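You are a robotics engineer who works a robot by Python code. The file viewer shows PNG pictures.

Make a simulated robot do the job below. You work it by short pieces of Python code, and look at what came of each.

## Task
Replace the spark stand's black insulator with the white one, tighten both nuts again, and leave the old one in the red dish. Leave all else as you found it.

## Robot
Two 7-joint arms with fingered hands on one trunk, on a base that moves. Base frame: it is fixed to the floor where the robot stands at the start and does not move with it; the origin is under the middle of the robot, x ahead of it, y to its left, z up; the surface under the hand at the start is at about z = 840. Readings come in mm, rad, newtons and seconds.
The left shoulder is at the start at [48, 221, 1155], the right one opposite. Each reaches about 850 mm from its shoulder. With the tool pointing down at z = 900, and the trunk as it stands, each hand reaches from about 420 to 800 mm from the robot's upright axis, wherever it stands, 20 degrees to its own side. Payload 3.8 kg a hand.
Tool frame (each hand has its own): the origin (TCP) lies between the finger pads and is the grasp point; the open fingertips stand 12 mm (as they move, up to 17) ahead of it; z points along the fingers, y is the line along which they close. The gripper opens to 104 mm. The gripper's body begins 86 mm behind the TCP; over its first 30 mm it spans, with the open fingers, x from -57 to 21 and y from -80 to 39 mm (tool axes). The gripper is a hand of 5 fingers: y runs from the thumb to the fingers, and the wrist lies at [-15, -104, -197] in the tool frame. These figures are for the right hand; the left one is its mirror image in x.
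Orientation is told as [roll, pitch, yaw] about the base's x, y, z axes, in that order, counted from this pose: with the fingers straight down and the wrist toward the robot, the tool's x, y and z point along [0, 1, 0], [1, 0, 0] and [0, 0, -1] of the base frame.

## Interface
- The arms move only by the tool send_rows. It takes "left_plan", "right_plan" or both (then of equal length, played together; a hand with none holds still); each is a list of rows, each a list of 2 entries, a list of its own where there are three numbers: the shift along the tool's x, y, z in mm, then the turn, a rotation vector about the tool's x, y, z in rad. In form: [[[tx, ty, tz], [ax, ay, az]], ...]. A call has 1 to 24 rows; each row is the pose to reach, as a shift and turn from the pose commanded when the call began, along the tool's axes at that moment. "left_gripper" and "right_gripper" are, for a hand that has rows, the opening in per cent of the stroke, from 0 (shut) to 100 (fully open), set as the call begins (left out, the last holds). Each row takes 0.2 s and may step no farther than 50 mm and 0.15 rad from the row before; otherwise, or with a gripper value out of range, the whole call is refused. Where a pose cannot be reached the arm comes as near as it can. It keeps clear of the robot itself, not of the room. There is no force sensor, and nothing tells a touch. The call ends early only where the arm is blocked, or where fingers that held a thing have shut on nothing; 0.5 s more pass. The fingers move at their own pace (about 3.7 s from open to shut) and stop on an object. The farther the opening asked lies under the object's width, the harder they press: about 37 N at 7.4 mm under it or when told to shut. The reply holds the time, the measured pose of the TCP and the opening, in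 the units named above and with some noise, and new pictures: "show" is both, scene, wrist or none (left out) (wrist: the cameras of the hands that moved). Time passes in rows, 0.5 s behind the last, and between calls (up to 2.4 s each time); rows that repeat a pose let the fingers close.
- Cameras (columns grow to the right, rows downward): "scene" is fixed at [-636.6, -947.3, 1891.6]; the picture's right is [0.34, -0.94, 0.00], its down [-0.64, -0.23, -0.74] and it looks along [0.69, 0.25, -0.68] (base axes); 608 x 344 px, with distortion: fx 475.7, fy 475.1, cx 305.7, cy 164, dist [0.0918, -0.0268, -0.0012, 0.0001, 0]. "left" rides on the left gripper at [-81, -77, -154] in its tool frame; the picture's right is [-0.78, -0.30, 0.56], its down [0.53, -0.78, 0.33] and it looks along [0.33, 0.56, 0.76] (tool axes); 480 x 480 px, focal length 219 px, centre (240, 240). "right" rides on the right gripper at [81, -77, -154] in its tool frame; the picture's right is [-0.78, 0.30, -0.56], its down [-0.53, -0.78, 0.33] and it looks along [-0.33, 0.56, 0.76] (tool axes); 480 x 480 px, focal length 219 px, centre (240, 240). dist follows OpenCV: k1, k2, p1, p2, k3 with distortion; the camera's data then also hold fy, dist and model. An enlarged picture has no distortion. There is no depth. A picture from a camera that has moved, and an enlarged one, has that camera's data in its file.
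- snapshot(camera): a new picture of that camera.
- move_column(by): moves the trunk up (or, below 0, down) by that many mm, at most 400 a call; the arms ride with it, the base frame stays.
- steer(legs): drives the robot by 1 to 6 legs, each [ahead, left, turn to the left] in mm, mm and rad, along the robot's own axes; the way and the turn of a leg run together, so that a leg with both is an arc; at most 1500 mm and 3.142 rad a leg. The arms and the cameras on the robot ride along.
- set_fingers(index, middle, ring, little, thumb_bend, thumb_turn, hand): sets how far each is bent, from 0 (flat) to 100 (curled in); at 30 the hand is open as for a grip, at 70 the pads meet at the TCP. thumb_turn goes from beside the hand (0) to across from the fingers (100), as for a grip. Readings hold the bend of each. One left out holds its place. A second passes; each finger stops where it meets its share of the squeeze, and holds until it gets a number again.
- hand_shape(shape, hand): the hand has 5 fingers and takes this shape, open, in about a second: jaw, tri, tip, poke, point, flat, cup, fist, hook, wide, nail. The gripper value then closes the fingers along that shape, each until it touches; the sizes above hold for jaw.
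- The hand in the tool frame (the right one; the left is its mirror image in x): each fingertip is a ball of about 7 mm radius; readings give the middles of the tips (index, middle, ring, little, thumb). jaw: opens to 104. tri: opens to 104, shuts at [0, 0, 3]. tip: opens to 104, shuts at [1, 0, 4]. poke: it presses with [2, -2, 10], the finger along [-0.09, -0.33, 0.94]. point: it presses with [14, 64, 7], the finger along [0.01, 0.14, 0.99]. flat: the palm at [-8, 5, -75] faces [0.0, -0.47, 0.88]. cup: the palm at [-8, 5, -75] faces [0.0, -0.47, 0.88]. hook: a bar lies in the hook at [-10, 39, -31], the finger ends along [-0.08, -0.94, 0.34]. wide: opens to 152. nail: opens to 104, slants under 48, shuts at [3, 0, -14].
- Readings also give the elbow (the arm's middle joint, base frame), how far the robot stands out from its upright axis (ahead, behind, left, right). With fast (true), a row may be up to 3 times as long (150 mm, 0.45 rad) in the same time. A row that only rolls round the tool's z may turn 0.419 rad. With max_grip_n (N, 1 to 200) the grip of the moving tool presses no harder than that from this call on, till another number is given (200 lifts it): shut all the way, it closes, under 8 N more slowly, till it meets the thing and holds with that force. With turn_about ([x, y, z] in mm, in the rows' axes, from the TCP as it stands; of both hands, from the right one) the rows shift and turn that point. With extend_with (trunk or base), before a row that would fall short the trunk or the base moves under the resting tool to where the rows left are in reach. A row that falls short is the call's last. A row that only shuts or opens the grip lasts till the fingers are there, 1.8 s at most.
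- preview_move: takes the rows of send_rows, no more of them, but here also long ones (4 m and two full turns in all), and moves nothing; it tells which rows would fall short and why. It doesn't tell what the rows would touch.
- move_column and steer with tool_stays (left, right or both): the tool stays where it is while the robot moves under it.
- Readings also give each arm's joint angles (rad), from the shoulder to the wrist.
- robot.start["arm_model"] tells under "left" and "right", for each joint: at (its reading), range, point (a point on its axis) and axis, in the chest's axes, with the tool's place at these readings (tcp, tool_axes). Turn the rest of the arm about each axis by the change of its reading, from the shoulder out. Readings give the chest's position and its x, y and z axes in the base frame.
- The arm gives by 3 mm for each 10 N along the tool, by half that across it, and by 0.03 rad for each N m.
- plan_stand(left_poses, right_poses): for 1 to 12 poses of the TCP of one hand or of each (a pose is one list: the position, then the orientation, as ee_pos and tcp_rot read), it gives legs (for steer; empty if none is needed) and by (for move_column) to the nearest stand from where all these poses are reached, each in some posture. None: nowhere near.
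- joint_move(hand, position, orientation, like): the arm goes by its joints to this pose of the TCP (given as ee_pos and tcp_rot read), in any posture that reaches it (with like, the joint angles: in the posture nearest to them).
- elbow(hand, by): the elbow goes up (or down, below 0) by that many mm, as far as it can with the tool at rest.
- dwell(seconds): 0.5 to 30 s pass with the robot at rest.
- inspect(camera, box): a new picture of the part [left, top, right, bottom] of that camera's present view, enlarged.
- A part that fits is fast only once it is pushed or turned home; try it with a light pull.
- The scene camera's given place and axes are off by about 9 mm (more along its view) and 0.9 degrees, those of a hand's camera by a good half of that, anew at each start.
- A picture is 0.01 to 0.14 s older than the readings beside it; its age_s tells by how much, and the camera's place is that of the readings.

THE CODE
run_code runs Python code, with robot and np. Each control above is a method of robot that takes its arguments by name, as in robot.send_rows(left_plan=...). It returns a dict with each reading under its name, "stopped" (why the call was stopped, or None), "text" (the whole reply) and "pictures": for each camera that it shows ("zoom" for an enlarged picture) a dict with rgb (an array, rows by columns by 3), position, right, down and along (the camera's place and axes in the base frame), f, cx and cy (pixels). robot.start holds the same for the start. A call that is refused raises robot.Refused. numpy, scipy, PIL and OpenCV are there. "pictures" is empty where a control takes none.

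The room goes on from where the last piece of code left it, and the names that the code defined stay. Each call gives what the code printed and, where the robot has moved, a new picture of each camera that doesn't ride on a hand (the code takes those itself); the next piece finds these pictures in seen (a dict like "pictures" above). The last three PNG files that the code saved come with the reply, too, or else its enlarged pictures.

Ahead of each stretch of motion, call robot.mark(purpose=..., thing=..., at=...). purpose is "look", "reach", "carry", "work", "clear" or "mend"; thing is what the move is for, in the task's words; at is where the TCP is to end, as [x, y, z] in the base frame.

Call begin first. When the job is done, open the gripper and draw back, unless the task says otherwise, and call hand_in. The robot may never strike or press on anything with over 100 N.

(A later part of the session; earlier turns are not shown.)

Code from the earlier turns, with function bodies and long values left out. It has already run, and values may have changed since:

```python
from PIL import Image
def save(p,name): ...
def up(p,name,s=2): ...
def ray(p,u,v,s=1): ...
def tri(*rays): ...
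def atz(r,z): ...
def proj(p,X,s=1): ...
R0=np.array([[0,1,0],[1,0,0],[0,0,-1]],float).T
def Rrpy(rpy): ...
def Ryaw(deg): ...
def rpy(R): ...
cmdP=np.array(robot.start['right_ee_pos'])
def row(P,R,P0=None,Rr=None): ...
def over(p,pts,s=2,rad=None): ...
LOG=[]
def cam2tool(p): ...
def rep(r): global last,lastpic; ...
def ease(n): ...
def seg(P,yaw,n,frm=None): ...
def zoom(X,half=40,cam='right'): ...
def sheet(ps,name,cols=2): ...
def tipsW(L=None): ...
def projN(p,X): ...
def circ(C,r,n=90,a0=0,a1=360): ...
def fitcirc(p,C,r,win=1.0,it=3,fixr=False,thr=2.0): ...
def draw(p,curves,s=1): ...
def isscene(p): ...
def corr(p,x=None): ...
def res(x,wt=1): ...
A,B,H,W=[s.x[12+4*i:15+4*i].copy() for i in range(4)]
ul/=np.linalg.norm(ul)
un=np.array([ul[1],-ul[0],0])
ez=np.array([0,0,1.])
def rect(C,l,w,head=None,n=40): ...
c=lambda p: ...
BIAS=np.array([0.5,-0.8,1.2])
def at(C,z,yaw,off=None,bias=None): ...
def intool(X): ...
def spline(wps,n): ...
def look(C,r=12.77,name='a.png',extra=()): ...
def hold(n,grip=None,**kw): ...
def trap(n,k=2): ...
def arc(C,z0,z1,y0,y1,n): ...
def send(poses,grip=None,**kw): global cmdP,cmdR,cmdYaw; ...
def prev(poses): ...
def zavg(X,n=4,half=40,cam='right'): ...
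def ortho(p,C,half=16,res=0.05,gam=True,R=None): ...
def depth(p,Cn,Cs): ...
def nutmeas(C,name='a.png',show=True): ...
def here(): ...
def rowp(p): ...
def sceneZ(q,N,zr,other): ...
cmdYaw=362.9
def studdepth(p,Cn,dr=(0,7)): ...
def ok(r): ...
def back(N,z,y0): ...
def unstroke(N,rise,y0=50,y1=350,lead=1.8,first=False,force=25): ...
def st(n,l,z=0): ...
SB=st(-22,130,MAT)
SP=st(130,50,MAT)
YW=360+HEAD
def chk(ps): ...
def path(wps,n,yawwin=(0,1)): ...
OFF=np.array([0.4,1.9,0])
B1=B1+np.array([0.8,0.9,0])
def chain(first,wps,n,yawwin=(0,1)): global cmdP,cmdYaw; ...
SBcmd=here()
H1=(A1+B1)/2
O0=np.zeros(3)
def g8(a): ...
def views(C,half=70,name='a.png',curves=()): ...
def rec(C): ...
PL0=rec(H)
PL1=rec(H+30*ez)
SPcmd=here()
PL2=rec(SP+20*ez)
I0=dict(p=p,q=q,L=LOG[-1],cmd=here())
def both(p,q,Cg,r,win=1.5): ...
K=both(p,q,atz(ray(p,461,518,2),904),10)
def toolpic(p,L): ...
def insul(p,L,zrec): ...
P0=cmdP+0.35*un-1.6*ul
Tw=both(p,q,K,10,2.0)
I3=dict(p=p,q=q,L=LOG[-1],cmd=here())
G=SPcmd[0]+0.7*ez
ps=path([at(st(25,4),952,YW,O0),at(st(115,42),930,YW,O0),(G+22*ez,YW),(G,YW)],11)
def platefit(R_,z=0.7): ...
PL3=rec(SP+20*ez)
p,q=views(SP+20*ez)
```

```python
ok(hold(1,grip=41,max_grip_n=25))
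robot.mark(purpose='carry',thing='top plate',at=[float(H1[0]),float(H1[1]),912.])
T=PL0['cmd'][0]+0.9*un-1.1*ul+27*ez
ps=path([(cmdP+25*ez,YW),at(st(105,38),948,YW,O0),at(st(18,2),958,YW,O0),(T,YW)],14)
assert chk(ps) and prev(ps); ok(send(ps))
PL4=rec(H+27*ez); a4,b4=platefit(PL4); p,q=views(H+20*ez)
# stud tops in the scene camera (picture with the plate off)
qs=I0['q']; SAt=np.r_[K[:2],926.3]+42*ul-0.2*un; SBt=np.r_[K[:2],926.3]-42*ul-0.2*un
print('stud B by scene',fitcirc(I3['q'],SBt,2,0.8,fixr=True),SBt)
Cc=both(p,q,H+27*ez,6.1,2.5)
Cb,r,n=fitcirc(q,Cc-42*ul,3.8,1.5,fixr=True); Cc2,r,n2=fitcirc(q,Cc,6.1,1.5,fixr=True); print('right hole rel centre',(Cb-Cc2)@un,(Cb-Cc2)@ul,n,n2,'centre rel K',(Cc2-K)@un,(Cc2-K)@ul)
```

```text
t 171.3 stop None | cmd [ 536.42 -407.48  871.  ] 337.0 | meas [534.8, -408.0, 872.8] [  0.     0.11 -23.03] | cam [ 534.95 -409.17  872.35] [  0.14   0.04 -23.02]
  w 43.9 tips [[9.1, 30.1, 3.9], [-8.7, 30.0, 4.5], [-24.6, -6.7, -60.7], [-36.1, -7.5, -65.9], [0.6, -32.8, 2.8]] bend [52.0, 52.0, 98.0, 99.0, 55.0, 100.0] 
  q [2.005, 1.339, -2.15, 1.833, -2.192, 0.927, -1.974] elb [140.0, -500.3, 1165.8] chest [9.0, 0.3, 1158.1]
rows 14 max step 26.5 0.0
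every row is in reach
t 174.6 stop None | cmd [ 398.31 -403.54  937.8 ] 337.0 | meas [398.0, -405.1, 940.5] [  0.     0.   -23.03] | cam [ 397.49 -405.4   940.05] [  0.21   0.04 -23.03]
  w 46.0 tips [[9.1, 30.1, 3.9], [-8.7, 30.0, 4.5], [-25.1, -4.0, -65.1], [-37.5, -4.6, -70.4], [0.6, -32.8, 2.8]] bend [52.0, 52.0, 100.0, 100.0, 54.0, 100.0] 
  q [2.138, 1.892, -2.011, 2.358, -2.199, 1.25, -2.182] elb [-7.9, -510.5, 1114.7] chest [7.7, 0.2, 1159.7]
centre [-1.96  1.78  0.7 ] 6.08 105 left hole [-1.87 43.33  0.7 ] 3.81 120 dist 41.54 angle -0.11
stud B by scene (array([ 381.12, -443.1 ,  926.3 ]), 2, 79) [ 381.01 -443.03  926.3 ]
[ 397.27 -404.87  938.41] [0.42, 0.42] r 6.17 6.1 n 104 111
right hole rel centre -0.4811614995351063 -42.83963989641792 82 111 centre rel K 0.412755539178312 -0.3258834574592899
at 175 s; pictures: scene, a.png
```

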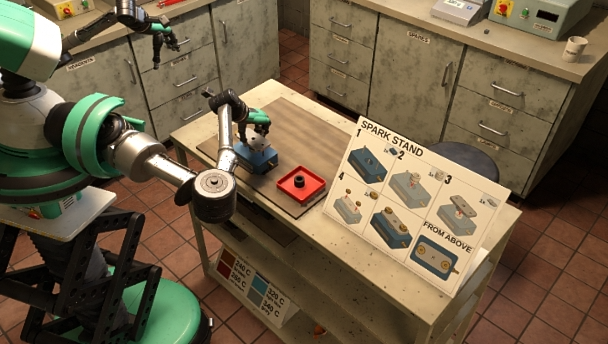

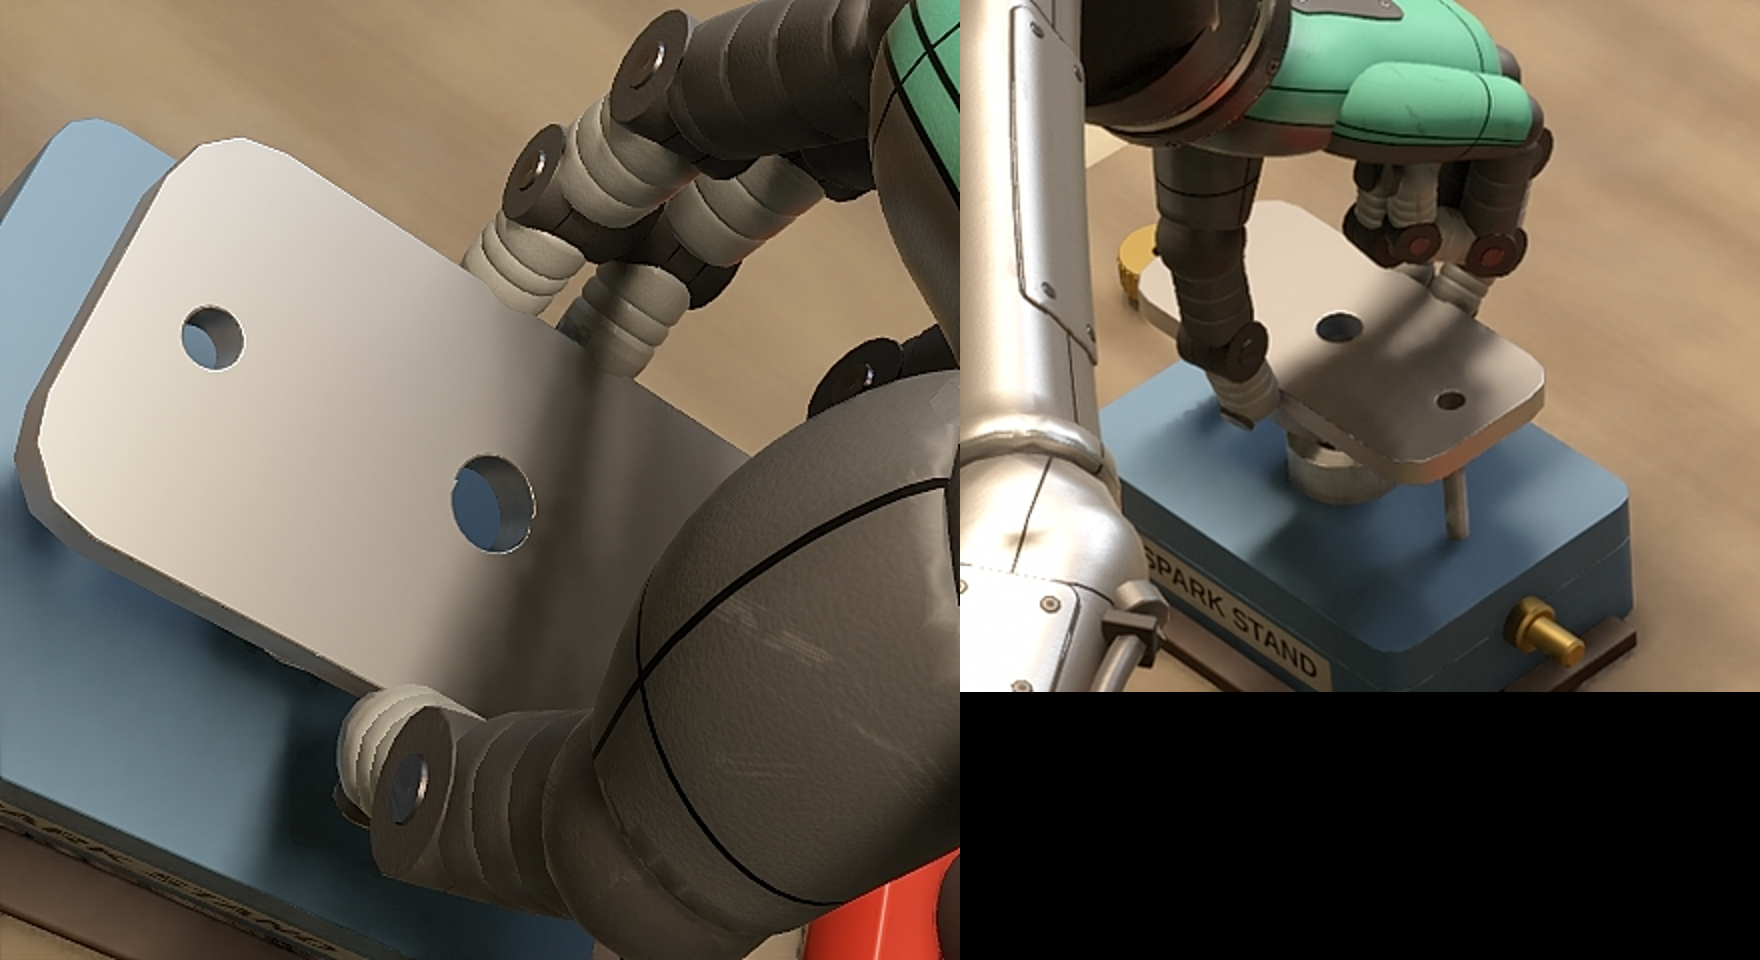

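```python
P0=cmdP-0.2*un+0.4*ul
ok(send([(P0-ez*d,YW) for d in (1.5,3.5,5.5,7.5,9)]))
PL5=rec(H+18*ez); a5,b5=platefit(PL5)
if np.linalg.norm(a5-a4)<1.3 and np.linalg.norm(b5-b4)<1.3:
    ok(send([(P0-ez*d,YW) for d in (11,14.5,18,21.5,24,26,27.3)]))
    PL6=rec(H); platefit(PL6)
p,q=views(H)
```

```text
t 176.0 stop None | cmd [ 398.28 -403.09  928.8 ] 337.0 | meas [397.8, -404.9, 930.7] [  0.11   0.   -23.03] | cam [ 397.19 -405.43  930.3 ] [  0.25   0.03 -22.9 ]
  w 45.6 tips [[9.1, 30.1, 3.9], [-8.7, 30.0, 4.5], [-25.1, -4.0, -65.1], [-37.5, -4.6, -70.4], [0.6, -32.8, 2.8]] bend [52.0, 52.0, 100.0, 100.0, 54.0, 100.0] 
  q [2.121, 1.892, -2.026, 2.358, -2.222, 1.225, -2.168] elb [-9.7, -508.3, 1117.5] chest [7.6, 0.2, 1159.7]
centre [-1.87  1.83  0.7 ] 6.05 115 left hole [-1.94 43.33  0.7 ] 3.8 116 dist 41.5 angle 0.1
t 177.8 stop None | cmd [ 398.28 -403.09  910.5 ] 337.0 | meas [397.7, -405.3, 913.8] [  0.11   0.06 -23.15] | cam [ 397.27 -404.43  913.97] [  0.14   0.03 -23.07]
  w 45.6 tips [[9.1, 30.1, 3.9], [-8.7, 30.0, 4.5], [-25.1, -4.0, -65.1], [-37.5, -4.6, -70.4], [0.6, -32.8, 2.8]] bend [52.0, 52.0, 100.0, 100.0, 54.0, 100.0] 
  q [2.084, 1.883, -2.058, 2.349, -2.271, 1.178, -2.135] elb [-9.0, -507.0, 1117.9] chest [7.5, 0.3, 1159.7]
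centre [-1.72  1.63  0.7 ] 6.11 107 left hole [-1.77 43.31  0.7 ] 3.83 96 dist 41.68 angle 0.07
at 178 s; pictures: scene, a.png
```

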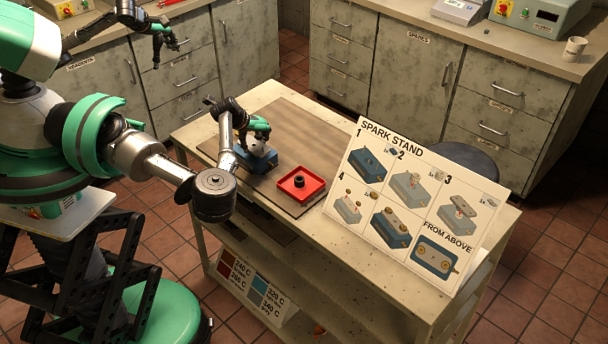

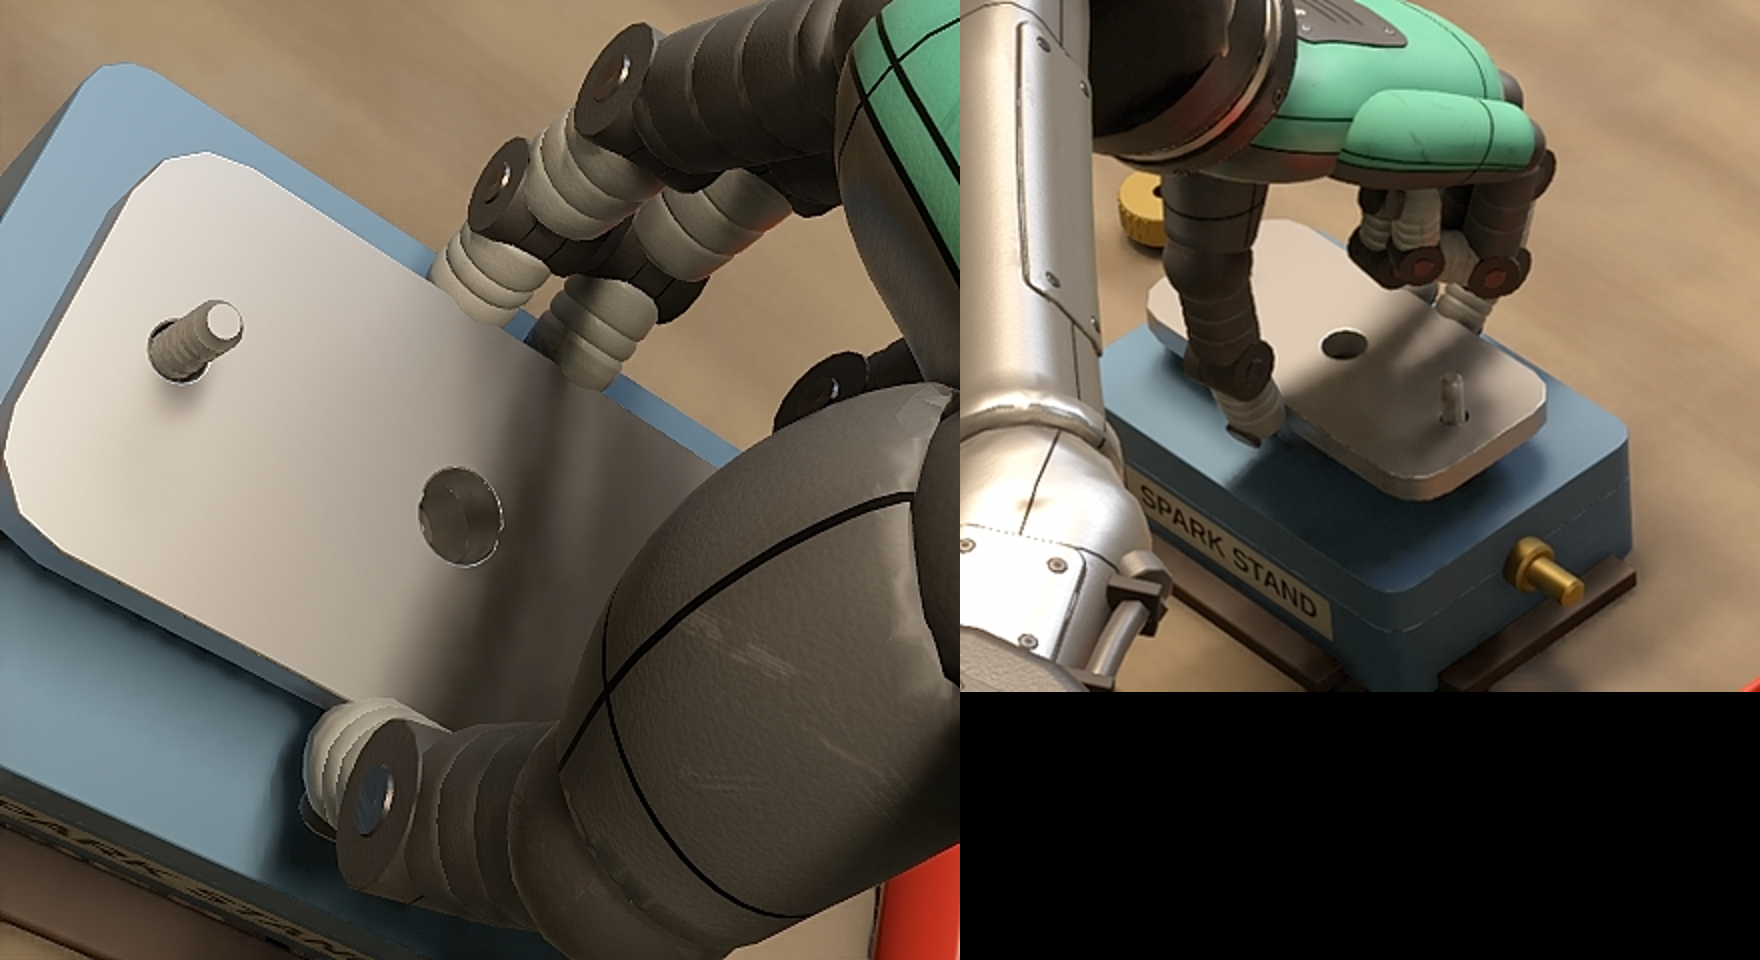

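```python
robot.mark(purpose='clear',thing='top plate',at=[float(H1[0]),float(H1[1]),945.])
ok(send([here()]+seg(cmdP+34*ez,cmdYaw,3),grip=62))
PL7=rec(H); a7,b7=platefit(PL7,-33.2)
print('plate hole by scene now/before',fitcirc(PL7['sc'],H,6.1,1.5,fixr=True),fitcirc(PL0['sc'],H,6.1,1.5,fixr=True))
Image.fromarray(g8(PL7['wide']['rgb'])).resize((960,960),Image.BICUBIC).save('b.png')
robot.mark(purpose='reach',thing='right nut',at=[float(SB[0]),float(SB[1]),865.])
G=SBcmd[0]+0.0*ez
ps=path([at(st(-3,18),956,YW),at(st(-20,112),945,YW),(G+28*ez,YW),(G,YW)],12)
assert chk(ps) and prev(ps); ok(send(ps,grip=37)); p,q,Cn=nutmeas(SB+14*ez)
```

```text
t 179.9 stop None | cmd [ 398.28 -403.09  944.5 ] 337.0 | meas [397.3, -404.6, 946.2] [  0.17  -0.06 -23.03] | cam [ 397.12 -404.75  946.18] [  0.31  -0.01 -23.08]
  w 66.0 tips [[8.5, 39.3, 3.6], [-9.5, 38.8, 3.3], [-24.6, -7.6, -55.7], [-36.6, -7.7, -62.0], [0.0, -41.4, 3.1]] bend [45.0, 45.0, 95.0, 96.0, 45.0, 99.0] 
  q [2.143, 1.892, -1.99, 2.361, -2.18, 1.267, -2.189] elb [-6.8, -507.5, 1115.0] chest [7.3, 0.5, 1159.5]
centre [  0.06   1.48 -33.2 ] 6.18 117 left hole [ -0.01  43.38 -33.2 ] 3.86 100 dist 41.9 angle 0.09
plate hole by scene now/before (array([ 397.56, -404.55,  912.67]), 6.1, 111) (array([ 396.3 , -404.94,  912.67]), 6.1, 91)
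rows 12 max step 30.7 0.0
every row is in reach
t 182.6 stop None | cmd [ 425.78 -274.13  864.1 ] 337.0 | meas [424.3, -273.9, 864.9] [  0.11   0.06 -23.03] | cam [ 424.67 -276.51  866.05] [  0.2    0.05 -23.03]
  w 36.8 tips [[8.9, 26.4, 4.2], [-9.1, 27.4, 3.8], [-24.6, -7.6, -55.7], [-36.0, -7.4, -60.9], [-0.5, -27.0, 2.8]] bend [55.0, 55.0, 95.0, 96.0, 56.0, 100.0] 
  q [1.97, 1.358, -2.178, 2.368, -2.459, 1.26, -1.511] elb [135.9, -502.2, 1160.9] chest [10.0, 0.3, 1158.3]
nut [ 426.15 -275.87  867.25] 83 120 in tool [ 1.18  1.11 -1.2 ] outer [ 0.98  1.02 -1.2 ]
at 183 s; pictures: scene, b.png, a.png
```

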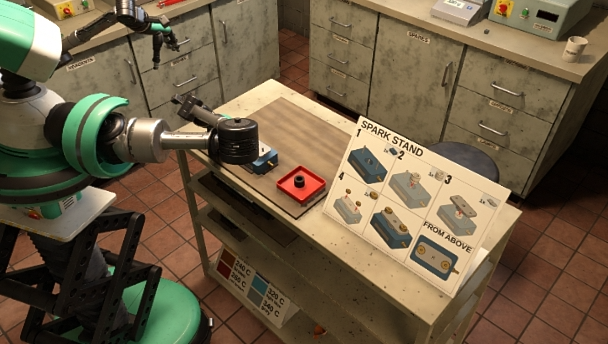

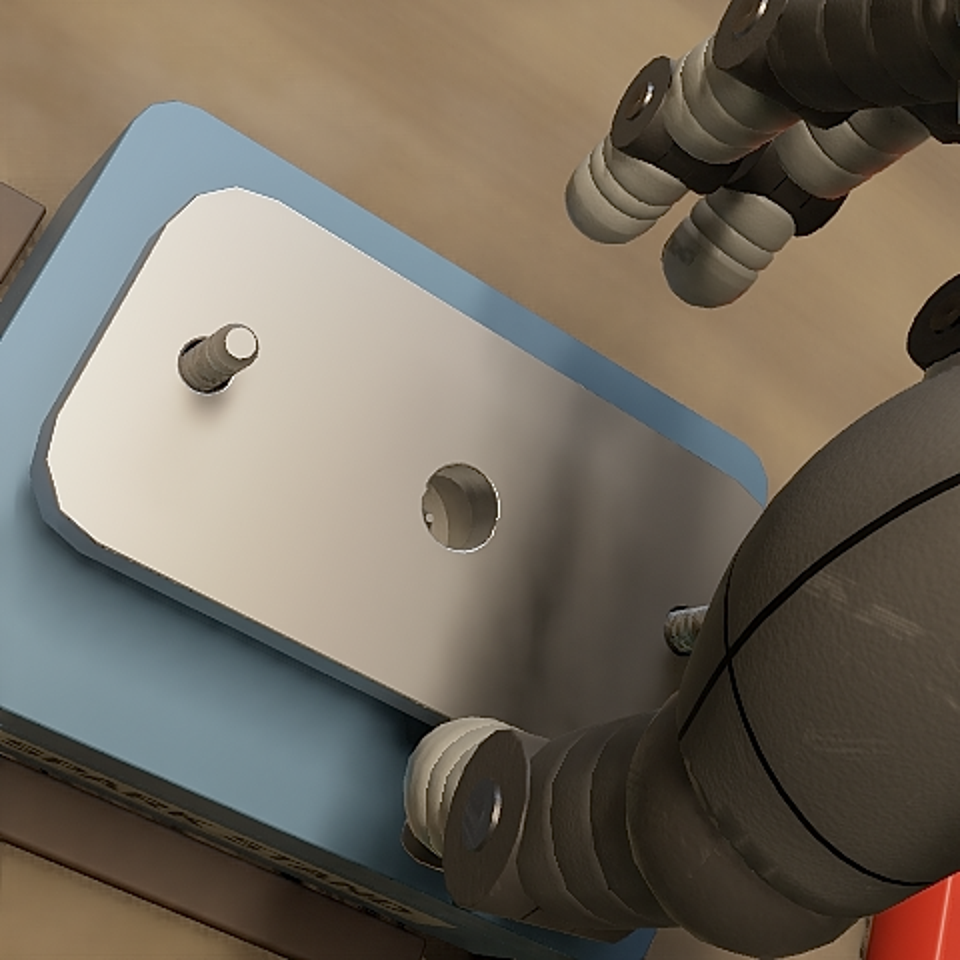

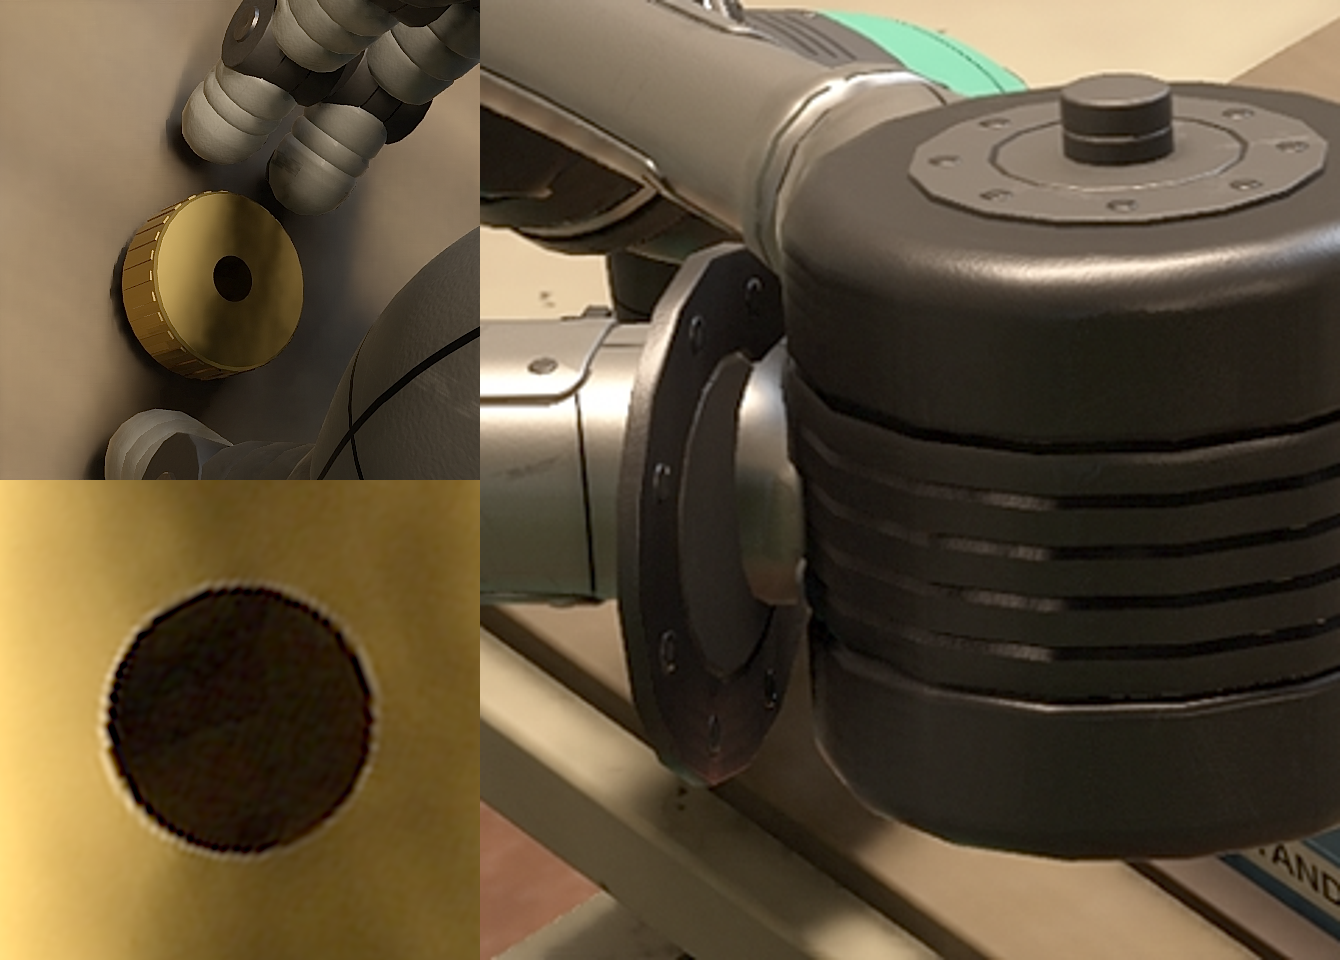

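```python
ok(hold(1,grip=15,max_grip_n=22))
robot.mark(purpose='carry',thing='right nut',at=[float(B1[0]),float(B1[1]),930.])
ps=path([(cmdP+25*ez,YW),at(st(-22,108),948,345),at(st(-6,-22),964,352),at(B1,948,352)],15)
assert chk(ps) and prev(ps); ok(send(ps))
def align(S):
    L=LOG[-1]; p=zavg(S+8*ez); q=zavg(S+8*ez,3,29,'scene'); t=toolpic(p,L)
    a,r,n=fitcirc(t,[1.8,0.6,1.2],3.35,1.6,it=4,fixr=True); o_,ro,no=fitcirc(t,a,12.77,0.5)
    Wa=L['Pc']+L['Rc']@R0.T@a
    T=both(p,q,Wa,3.35,1.6)
    h,r,nh=fitcirc(p,np.r_[S[:2],912.7],3.85,1.6,it=4,fixr=True)
    s_,r,ns=fitcirc(q,S,2,0.8,fixr=True)
    print('nut in tool',a,n,'outer',o_,round(ro,2),no,'| world',T,'| hole by hand',h,nh,'| stud by scene',s_,ns)
    pa=dict(p); pa['rgb']=g8(p['rgb']); qa=dict(q); qa['rgb']=g8(q['rgb'])
    im=Image.new('RGB',(960+800,960)); im.paste(Image.fromarray(draw(pa,[circ(Wa,12.77,40),circ(Wa-10.5*ez,13,40),circ(h,3.85,16),circ(h+13.6*ez,2,10)],2)),(0,0)); im.paste(Image.fromarray(draw(qa,[circ(T,12.77,30),circ(T-10.5*ez,13,30),circ(s_,2,8)],4)[212:1172,816:1616]),(960,0)); im.save('a.png')
    return p,q,T,h,s_
p,q,T,h,s_=align(SBt)
```

```text
t 183.9 stop None | cmd [ 425.78 -274.13  864.1 ] 337.0 | meas [424.3, -274.0, 864.8] [  0.11   0.06 -23.03] | cam [ 424.69 -276.59  865.86] [  0.23   0.   -23.04]
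  w 18.2 tips [[8.8, 15.2, 4.4], [-9.9, 14.2, 3.1], [-25.1, -7.1, -59.9], [-36.2, -7.4, -66.3], [0.5, -16.4, 3.4]] bend [64.0, 65.0, 98.0, 99.0, 62.0, 100.0] 
  q [1.97, 1.36, -2.178, 2.368, -2.461, 1.258, -1.511] elb [135.9, -502.2, 1160.9] chest [9.8, 0.3, 1158.3]
rows 15 max step 31.2 0.019
every row is in reach
t 187.4 stop None | cmd [ 379.58 -440.98  946.8 ] 352.0 | meas [377.7, -443.2, 947.1] [ 0.17  0.   -7.96] | cam [ 377.55 -442.98  947.58] [ 0.13 -0.05 -8.08]
  w 18.3 tips [[8.8, 15.2, 4.4], [-9.3, 15.1, 3.8], [-25.2, -3.3, -65.5], [-37.3, -5.0, -70.5], [0.0, -18.3, 3.3]] bend [64.0, 64.0, 100.0, 100.0, 62.0, 100.0] 
  q [2.164, 2.066, -1.941, 2.278, -1.955, 1.14, -2.726] elb [-50.6, -490.1, 1093.0] chest [8.4, -0.9, 1160.7]
[ 378.35 -442.82  948.67] [0.54, 0.54] r 3.35 3.23 n 120 120
nut in tool [0.14 0.69 1.2 ] 120 outer [-0.04  0.57  1.2 ] 12.73 91 | world [ 378.35 -442.82  948.67] | hole by hand [ 380.58 -442.14  912.7 ] 91 | stud by scene [ 380.87 -443.33  926.3 ] 41
at 187 s; pictures: scene, a.png
```

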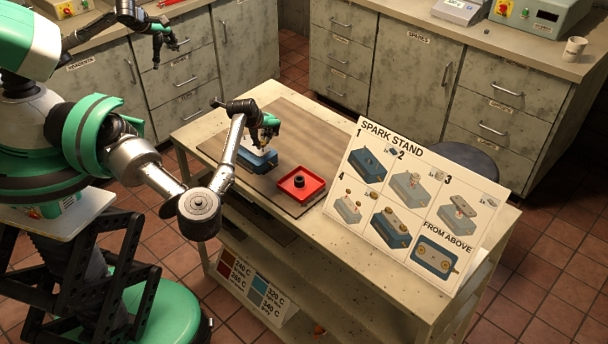

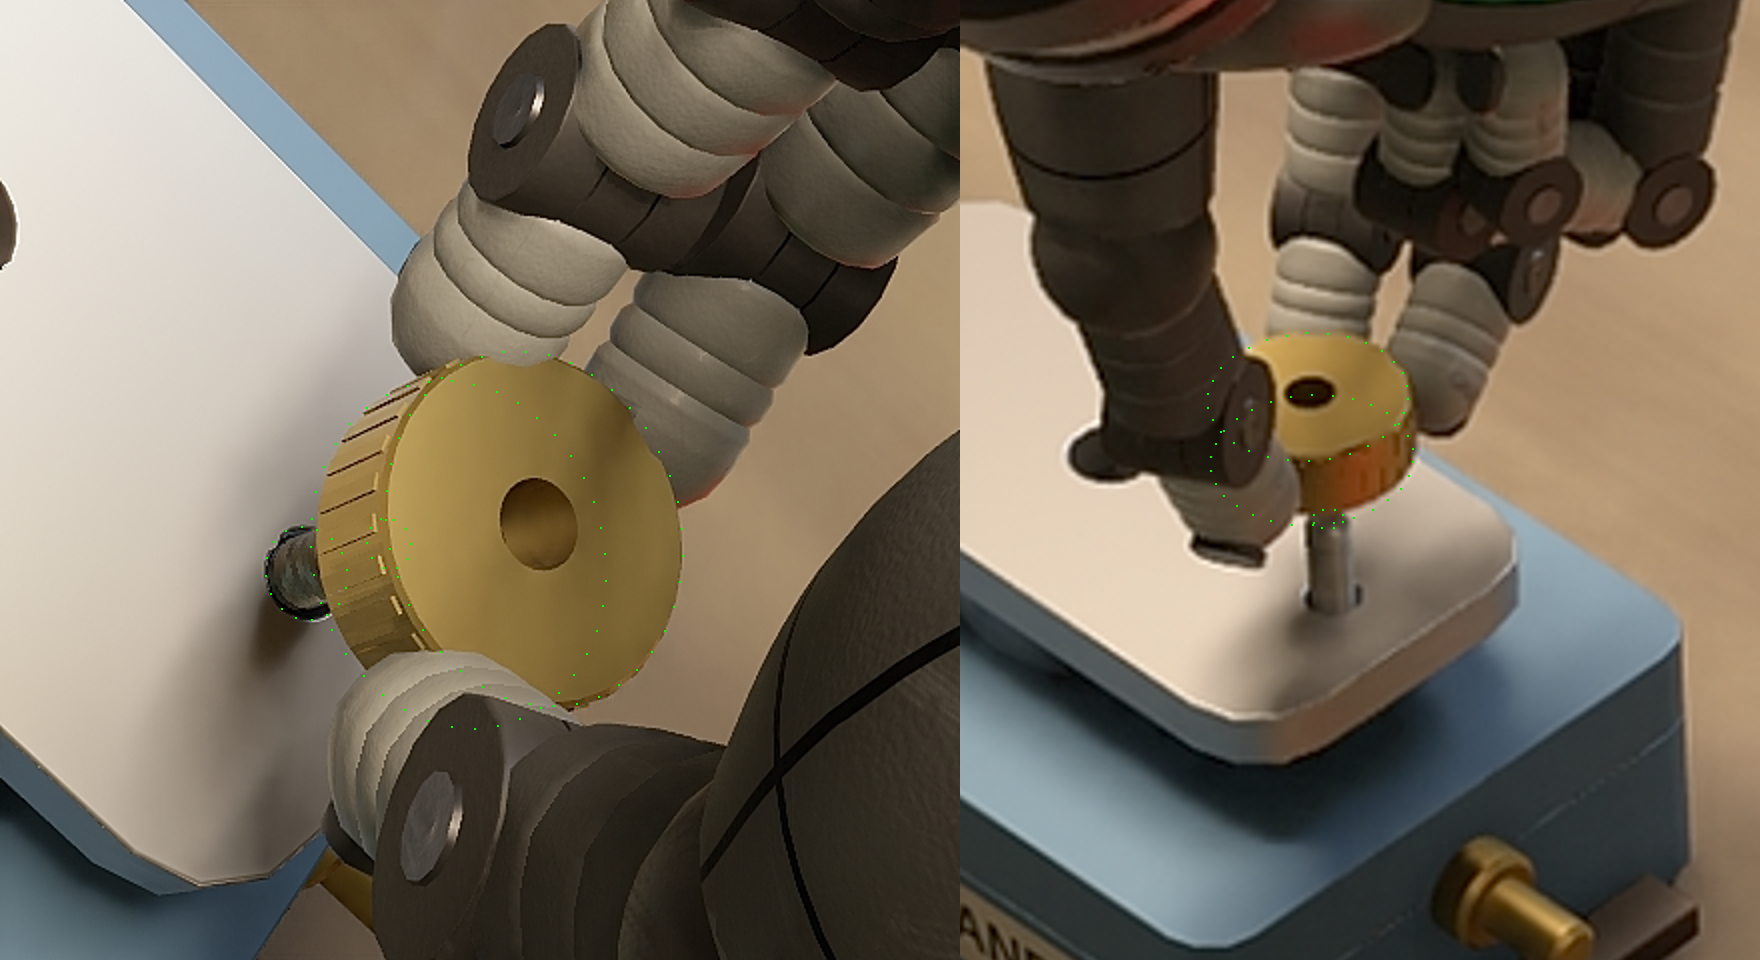

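```python
def relnut(p,q,T,h,S):
    hs,r,n=fitcirc(q,np.r_[S[:2],912.7],3.85,0.7,it=2,fixr=True); print('hole by scene',hs,n)
    out=[]
    for ref in (hs,np.r_[S[:2],912.7]):
        p2=dict(p); p2['position']=p['position']+(ref-h)
        T2=both(p2,q,T+(ref-h)/2,3.35,1.6); out.append(np.r_[ref[:2]-T2[:2],T2[2]]); print('move by',out[-1])
    return np.mean(out,0)
d=relnut(p,q,T,h,np.array([381.12,-443.1]))
```

```text
hole by scene [ 381.   -443.36  912.7 ] 83
[ 378.07 -443.29  949.43] [0.12, 0.12] r 3.33 3.23 n 120 120
move by [  2.93  -0.07 949.43]
[ 378.29 -443.17  949.2 ] [0.14, 0.14] r 3.33 3.23 n 120 120
move by [  2.83   0.07 949.2 ]
at 187 s; pictures: none, as the robot has not moved
```

```python
def nuttool(C):
    L=LOG[-1]; p=zavg(C); t=toolpic(p,L); best=None
    for g in ([0,0.6],[1.8,0.6],[1,2],[1,-1]):
        a,r,n=fitcirc(t,g+[1.2],3.35,1.2,it=3,fixr=True)
        if best is None or n>best[1]: best=(a,n)
    print('nut in tool',*best); return best[0]
a0=nuttool(SBt+20*ez)
P0=cmdP+np.array([2.85,0,0])
ok(send([(P0-ez*d_,352) for d_ in (2.5,5,7,8.5,10,11.5,13)]))
a1=nuttool(SBt+8*ez); p,q,Cn=nutmeas(SBt+6*ez); T=both(p,q,Cn,3.35,1.6)
```

```text
nut in tool [0.14 0.69 1.2 ] 120
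t 189.2 stop None | cmd [ 382.43 -440.98  933.8 ] 352 | meas [380.9, -442.7, 935.1] [ 0.17 -0.11 -7.96] | cam [ 382.14 -443.29  935.72] [ 0.16 -0.19 -7.93]
  w 18.2 tips [[8.8, 15.2, 4.4], [-9.7, 13.7, 4.0], [-25.2, -3.3, -65.5], [-37.3, -5.0, -70.5], [0.0, -18.3, 3.3]] bend [64.0, 65.0, 100.0, 100.0, 62.0, 100.0] 
  q [2.143, 2.054, -1.969, 2.265, -1.981, 1.096, -2.712] elb [-48.5, -496.0, 1095.7] chest [8.2, -0.9, 1160.7]
nut in tool [-0.03  0.64  1.2 ] 120
nut [ 382.2  -442.65  936.93] 67 120 in tool [ 0.64 -0.03 -1.2 ] outer [ 0.43 -0.06 -1.2 ]
[ 382.57 -443.11  936.36] [0.15, 0.15] r 3.34 3.2 n 120 120
at 189 s; pictures: scene, a.png
```

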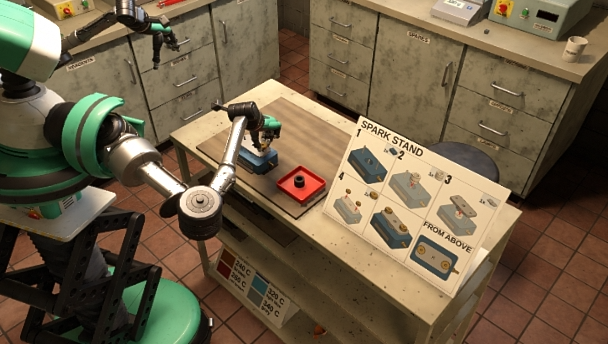

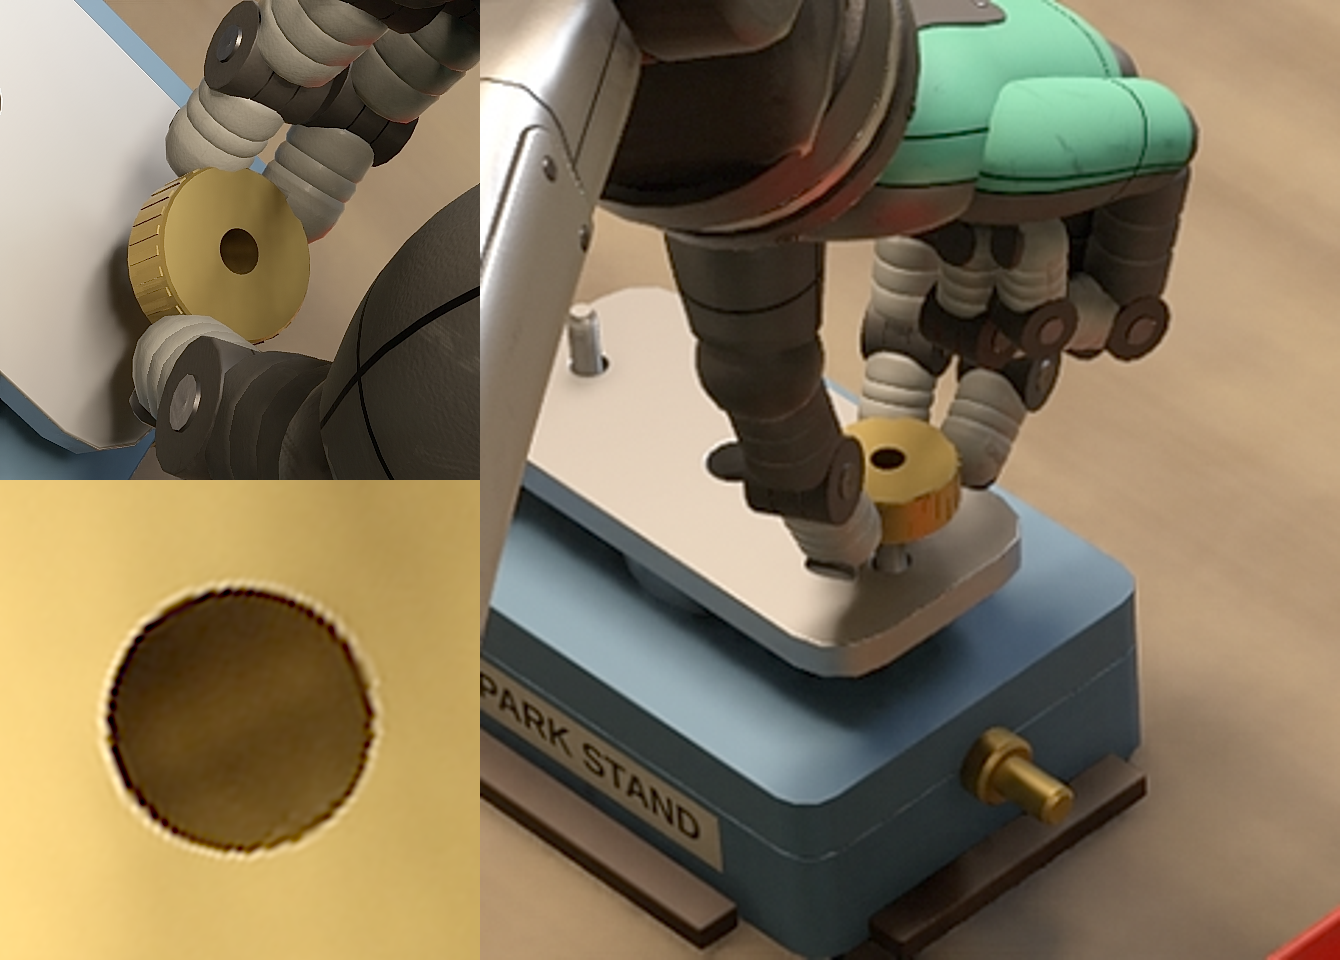

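```python
ok(send([(cmdP+np.array([-0.4,0,0])-ez*d_,352) for d_ in (2.5,5,6.5,7.3)]))
p,q,Cn=nutmeas(B); r0=studdepth(p,Cn)
robot.mark(purpose='work',thing='right nut (screw down)',at=[float(B1[0]),float(B1[1]),926.])
if r0<4.6:
    OFF_save=OFF.copy(); OFF=np.array([0.8,-0.1,0])
    z=cmdP[2]+BIAS[2]; print(at(B1,z,352)[0]-cmdP)
    ps=arc(B1,z,z-0.9,352,29,24); OFF=OFF_save
    assert prev(ps); ok(send(ps)); p,q,Cn=nutmeas(B); r1=studdepth(p,Cn)
```

```text
t 190.0 stop None | cmd [ 382.03 -440.98  926.5 ] 352 | meas [382.0, -441.2, 928.7] [-0.06 -0.17 -8.08] | cam [ 380.67 -442.49  930.93] [ 0.07 -0.24 -8.05]
  w 18.3 tips [[8.8, 15.2, 4.4], [-7.5, 14.5, 4.5], [-25.2, -3.3, -65.5], [-37.3, -5.0, -70.5], [0.0, -18.3, 3.3]] bend [64.0, 64.0, 100.0, 100.0, 62.0, 100.0] 
  q [2.131, 2.058, -1.981, 2.267, -1.997, 1.075, -2.707] elb [-50.4, -493.6, 1097.0] chest [8.2, -0.8, 1160.7]
nut [ 380.66 -442.1   932.13] 91 120 in tool [ 0.38 -0.06 -1.2 ] outer [ 0.28 -0.24 -1.2 ]
rise from stud depth 3.91 score 53.6
[-0.53 -0.67  0.  ]
every row is in reach
t 195.1 stop None | cmd [ 381.99 -441.5   925.6 ] 29.0 | meas [380.5, -441.8, 928.5] [ 0.29 -0.23 29.16] | cam [ 380.11 -441.82  928.4 ] [ 0.41 -0.28 29.14]
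  w 18.9 tips [[8.8, 15.2, 4.4], [-9.2, 14.2, 2.9], [-25.2, -3.3, -65.5], [-37.3, -5.0, -70.5], [-0.6, -18.3, 1.7]] bend [64.0, 65.0, 100.0, 100.0, 61.0, 100.0] 
  q [2.082, 1.979, -1.93, 2.023, -1.4, 1.047, 2.627] elb [-32.7, -498.3, 1113.2] chest [8.5, -0.2, 1158.4]
nut [ 380.33 -441.36  929.6 ] 101 120 in tool [ 0.3   0.43 -1.2 ] outer [ 0.19  0.31 -1.2 ]
rise from stud depth 3.03 score 25.7
at 195 s; pictures: scene, a.png
```

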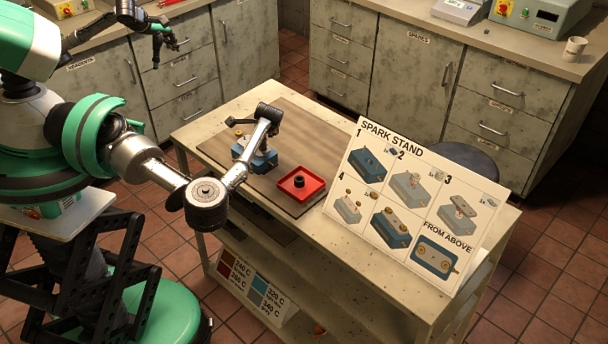

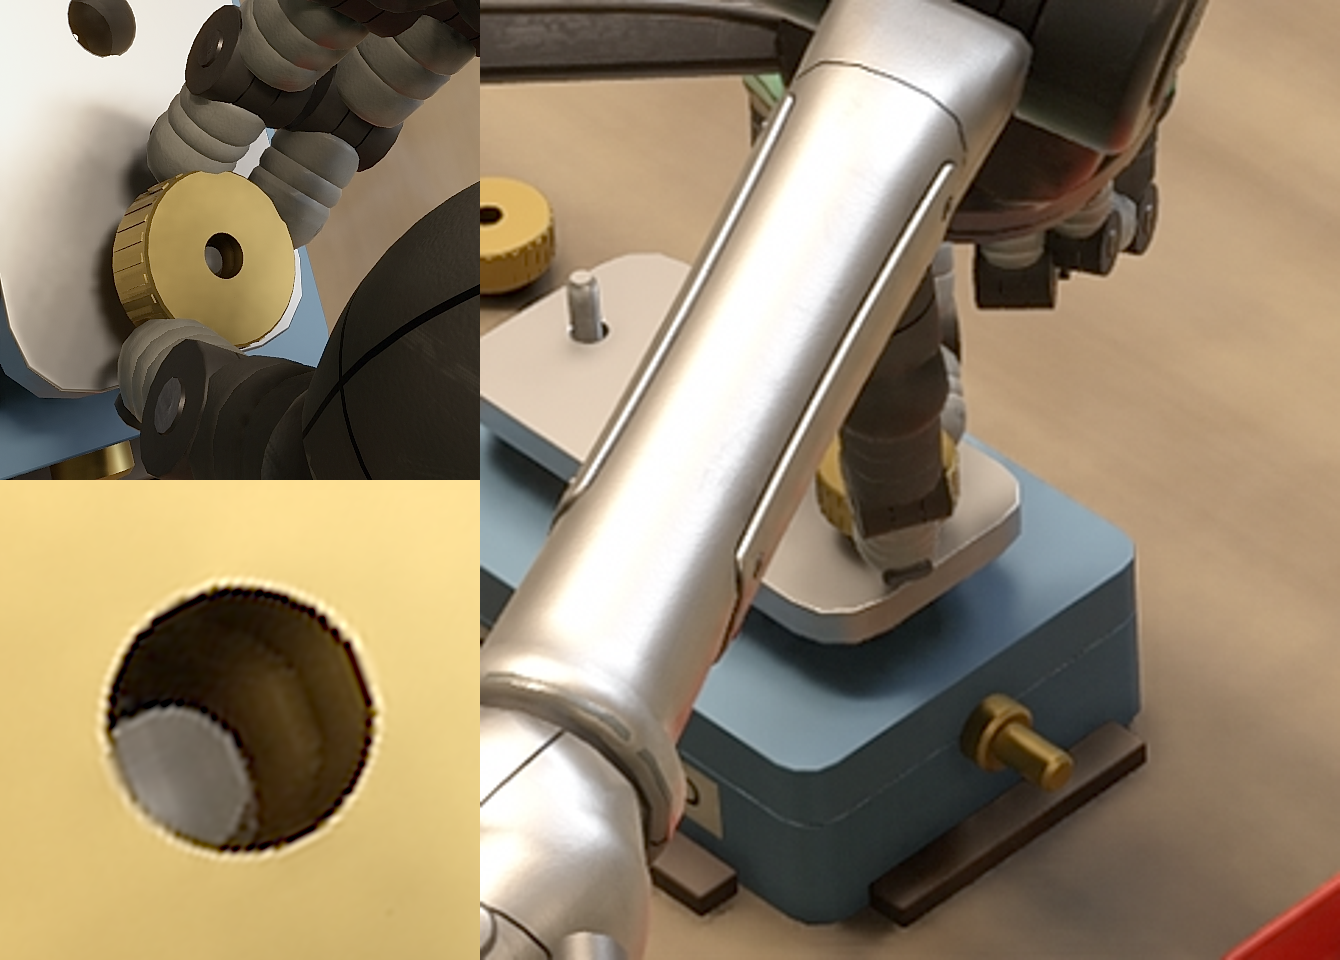

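```python
def downstroke(N,rise,y0,y1,force=25):
    z=925.7+rise; t=(y0-y1)/360
    back(N,z,y0)
    ps=[here()]+arc(N,z,z-t,y0,y1,23)
    assert prev(ps); ok(send(ps,grip=15,max_grip_n=force))
    return rise-t
rise=r1
for k in range(3):
    e=downstroke(B1,rise,352,29); print('expected',e)
    p,q,Cn=nutmeas(B); rise=studdepth(p,Cn)
    if abs(e-rise)>0.3: break
```

```text
every row is in reach
t 200.8 stop None | cmd [ 379.58 -440.98  927.53] 352.0 | meas [378.7, -442.7, 928.7] [ 0.06  0.11 -7.91] | cam [ 378.73 -443.71  931.22] [-0.    0.06 -7.99]
  w 40.0 tips [[9.7, 26.5, 4.5], [-9.1, 27.0, 2.5], [-24.4, -7.1, -55.8], [-35.7, -7.9, -62.6], [-0.4, -28.1, 2.3]] bend [55.0, 55.0, 95.0, 96.0, 54.0, 100.0] 
  q [2.086, 2.053, -1.944, 2.267, -1.983, 1.065, -2.705] elb [-50.7, -494.8, 1101.6] chest [8.9, -0.8, 1159.4]
every row is in reach
t 207.3 stop None | cmd [ 380.05 -442.12  926.63] 29.0 | meas [380.1, -443.4, 927.8] [ 0.   -0.17 28.93] | cam [ 377.23 -443.72  928.58] [ 0.17 -0.09 28.88]
  w 20.0 tips [[8.8, 16.5, 3.6], [-8.8, 16.9, 3.2], [-25.2, -4.4, -66.6], [-37.3, -4.4, -69.5], [0.2, -15.3, 2.3]] bend [63.0, 64.0, 100.0, 100.0, 62.0, 100.0] 
  q [2.08, 1.988, -1.925, 2.03, -1.408, 1.049, 2.632] elb [-35.5, -498.3, 1110.2] chest [8.2, -0.6, 1158.7]
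expected 2.1327777777777777
nut [ 378.58 -441.75  929.78] 83 117 in tool [ 1.07  2.14 -1.2 ] outer [ 0.87  2.17 -1.2 ]
rise from stud depth 2.15 score 56.4
every row is in reach
t 213.0 stop None | cmd [ 379.58 -440.98  926.65] 352.0 | meas [379.1, -442.5, 927.7] [-0.11 -0.23 -7.96] | cam [ 378.31 -442.03  928.15] [-0.04 -0.21 -8.01]
  w 38.6 tips [[8.0, 25.9, 3.6], [-8.2, 25.6, 3.5], [-25.3, -7.2, -56.2], [-36.3, -8.5, -62.2], [0.4, -26.7, 3.6]] bend [55.0, 55.0, 95.0, 96.0, 55.0, 100.0] 
  q [2.079, 2.056, -1.951, 2.272, -1.997, 1.051, -2.698] elb [-53.8, -495.1, 1103.8] chest [7.5, -0.1, 1160.2]
every row is in reach
t 219.2 stop None | cmd [ 380.05 -442.12  925.75] 29.0 | meas [380.4, -443.5, 923.9] [ 0.17  0.   28.88] | cam [ 379.34 -443.98  926.54] [ 0.31  0.01 28.95]
  w 19.7 tips [[7.3, 16.6, 3.7], [-9.9, 14.9, 2.2], [-25.3, -4.1, -65.4], [-37.2, -5.9, -70.4], [0.2, -15.9, 2.2]] bend [62.0, 65.0, 100.0, 100.0, 62.0, 100.0] 
  q [2.051, 1.981, -1.911, 2.026, -1.396, 1.035, 2.625] elb [-35.4, -499.3, 1111.2] chest [8.8, 0.9, 1159.7]
expected 1.2527777777777778
nut [ 380.87 -441.82  927.74] 101 110 in tool [ 1.16  2.39 -1.19] outer [ 1.07  2.25 -1.19]
rise from stud depth 1.31 score 100.7
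every row is in reach
t 224.9 stop None | cmd [ 379.58 -440.98  925.81] 352.0 | meas [377.1, -441.4, 926.1] [ 0.06 -0.34 -7.79] | cam [ 378.76 -442.46  926.81] [ 0.26 -0.2  -7.77]
  w 41.0 tips [[8.0, 26.2, 4.0], [-9.1, 25.8, 2.4], [-25.3, -7.0, -54.9], [-36.0, -7.6, -62.6], [0.4, -28.0, 2.0]] bend [55.0, 55.0, 95.0, 96.0, 53.0, 100.0] 
  q [2.138, 2.068, -1.995, 2.269, -2.002, 1.068, -2.717] elb [-54.8, -493.0, 1093.6] chest [8.4, -0.9, 1159.8]
every row is in reach
t 230.7 stop None | cmd [ 380.05 -442.12  924.91] 29.0 | meas [380.1, -442.9, 926.1] [ 0.   -0.23 28.76] | cam [ 378.67 -444.58  926.15] [ 0.08 -0.12 28.78]
  w 19.3 tips [[9.0, 16.0, 3.9], [-8.9, 15.9, 2.1], [-25.7, -4.2, -66.4], [-37.0, -6.5, -70.2], [0.4, -16.2, 1.7]] bend [63.0, 64.0, 100.0, 100.0, 62.0, 100.0] 
  q [2.082, 1.986, -1.941, 2.028, -1.414, 1.037, 2.63] elb [-35.0, -497.6, 1113.9] chest [8.4, -0.8, 1159.9]
expected 0.4127777777777778
nut [ 380.   -442.78  927.36] 97 120 in tool [ 0.95  2.04 -1.2 ] outer [ 0.83  1.93 -1.2 ]
rise from stud depth 0.43 score 125.5
at 231 s; pictures: scene, a.png
```

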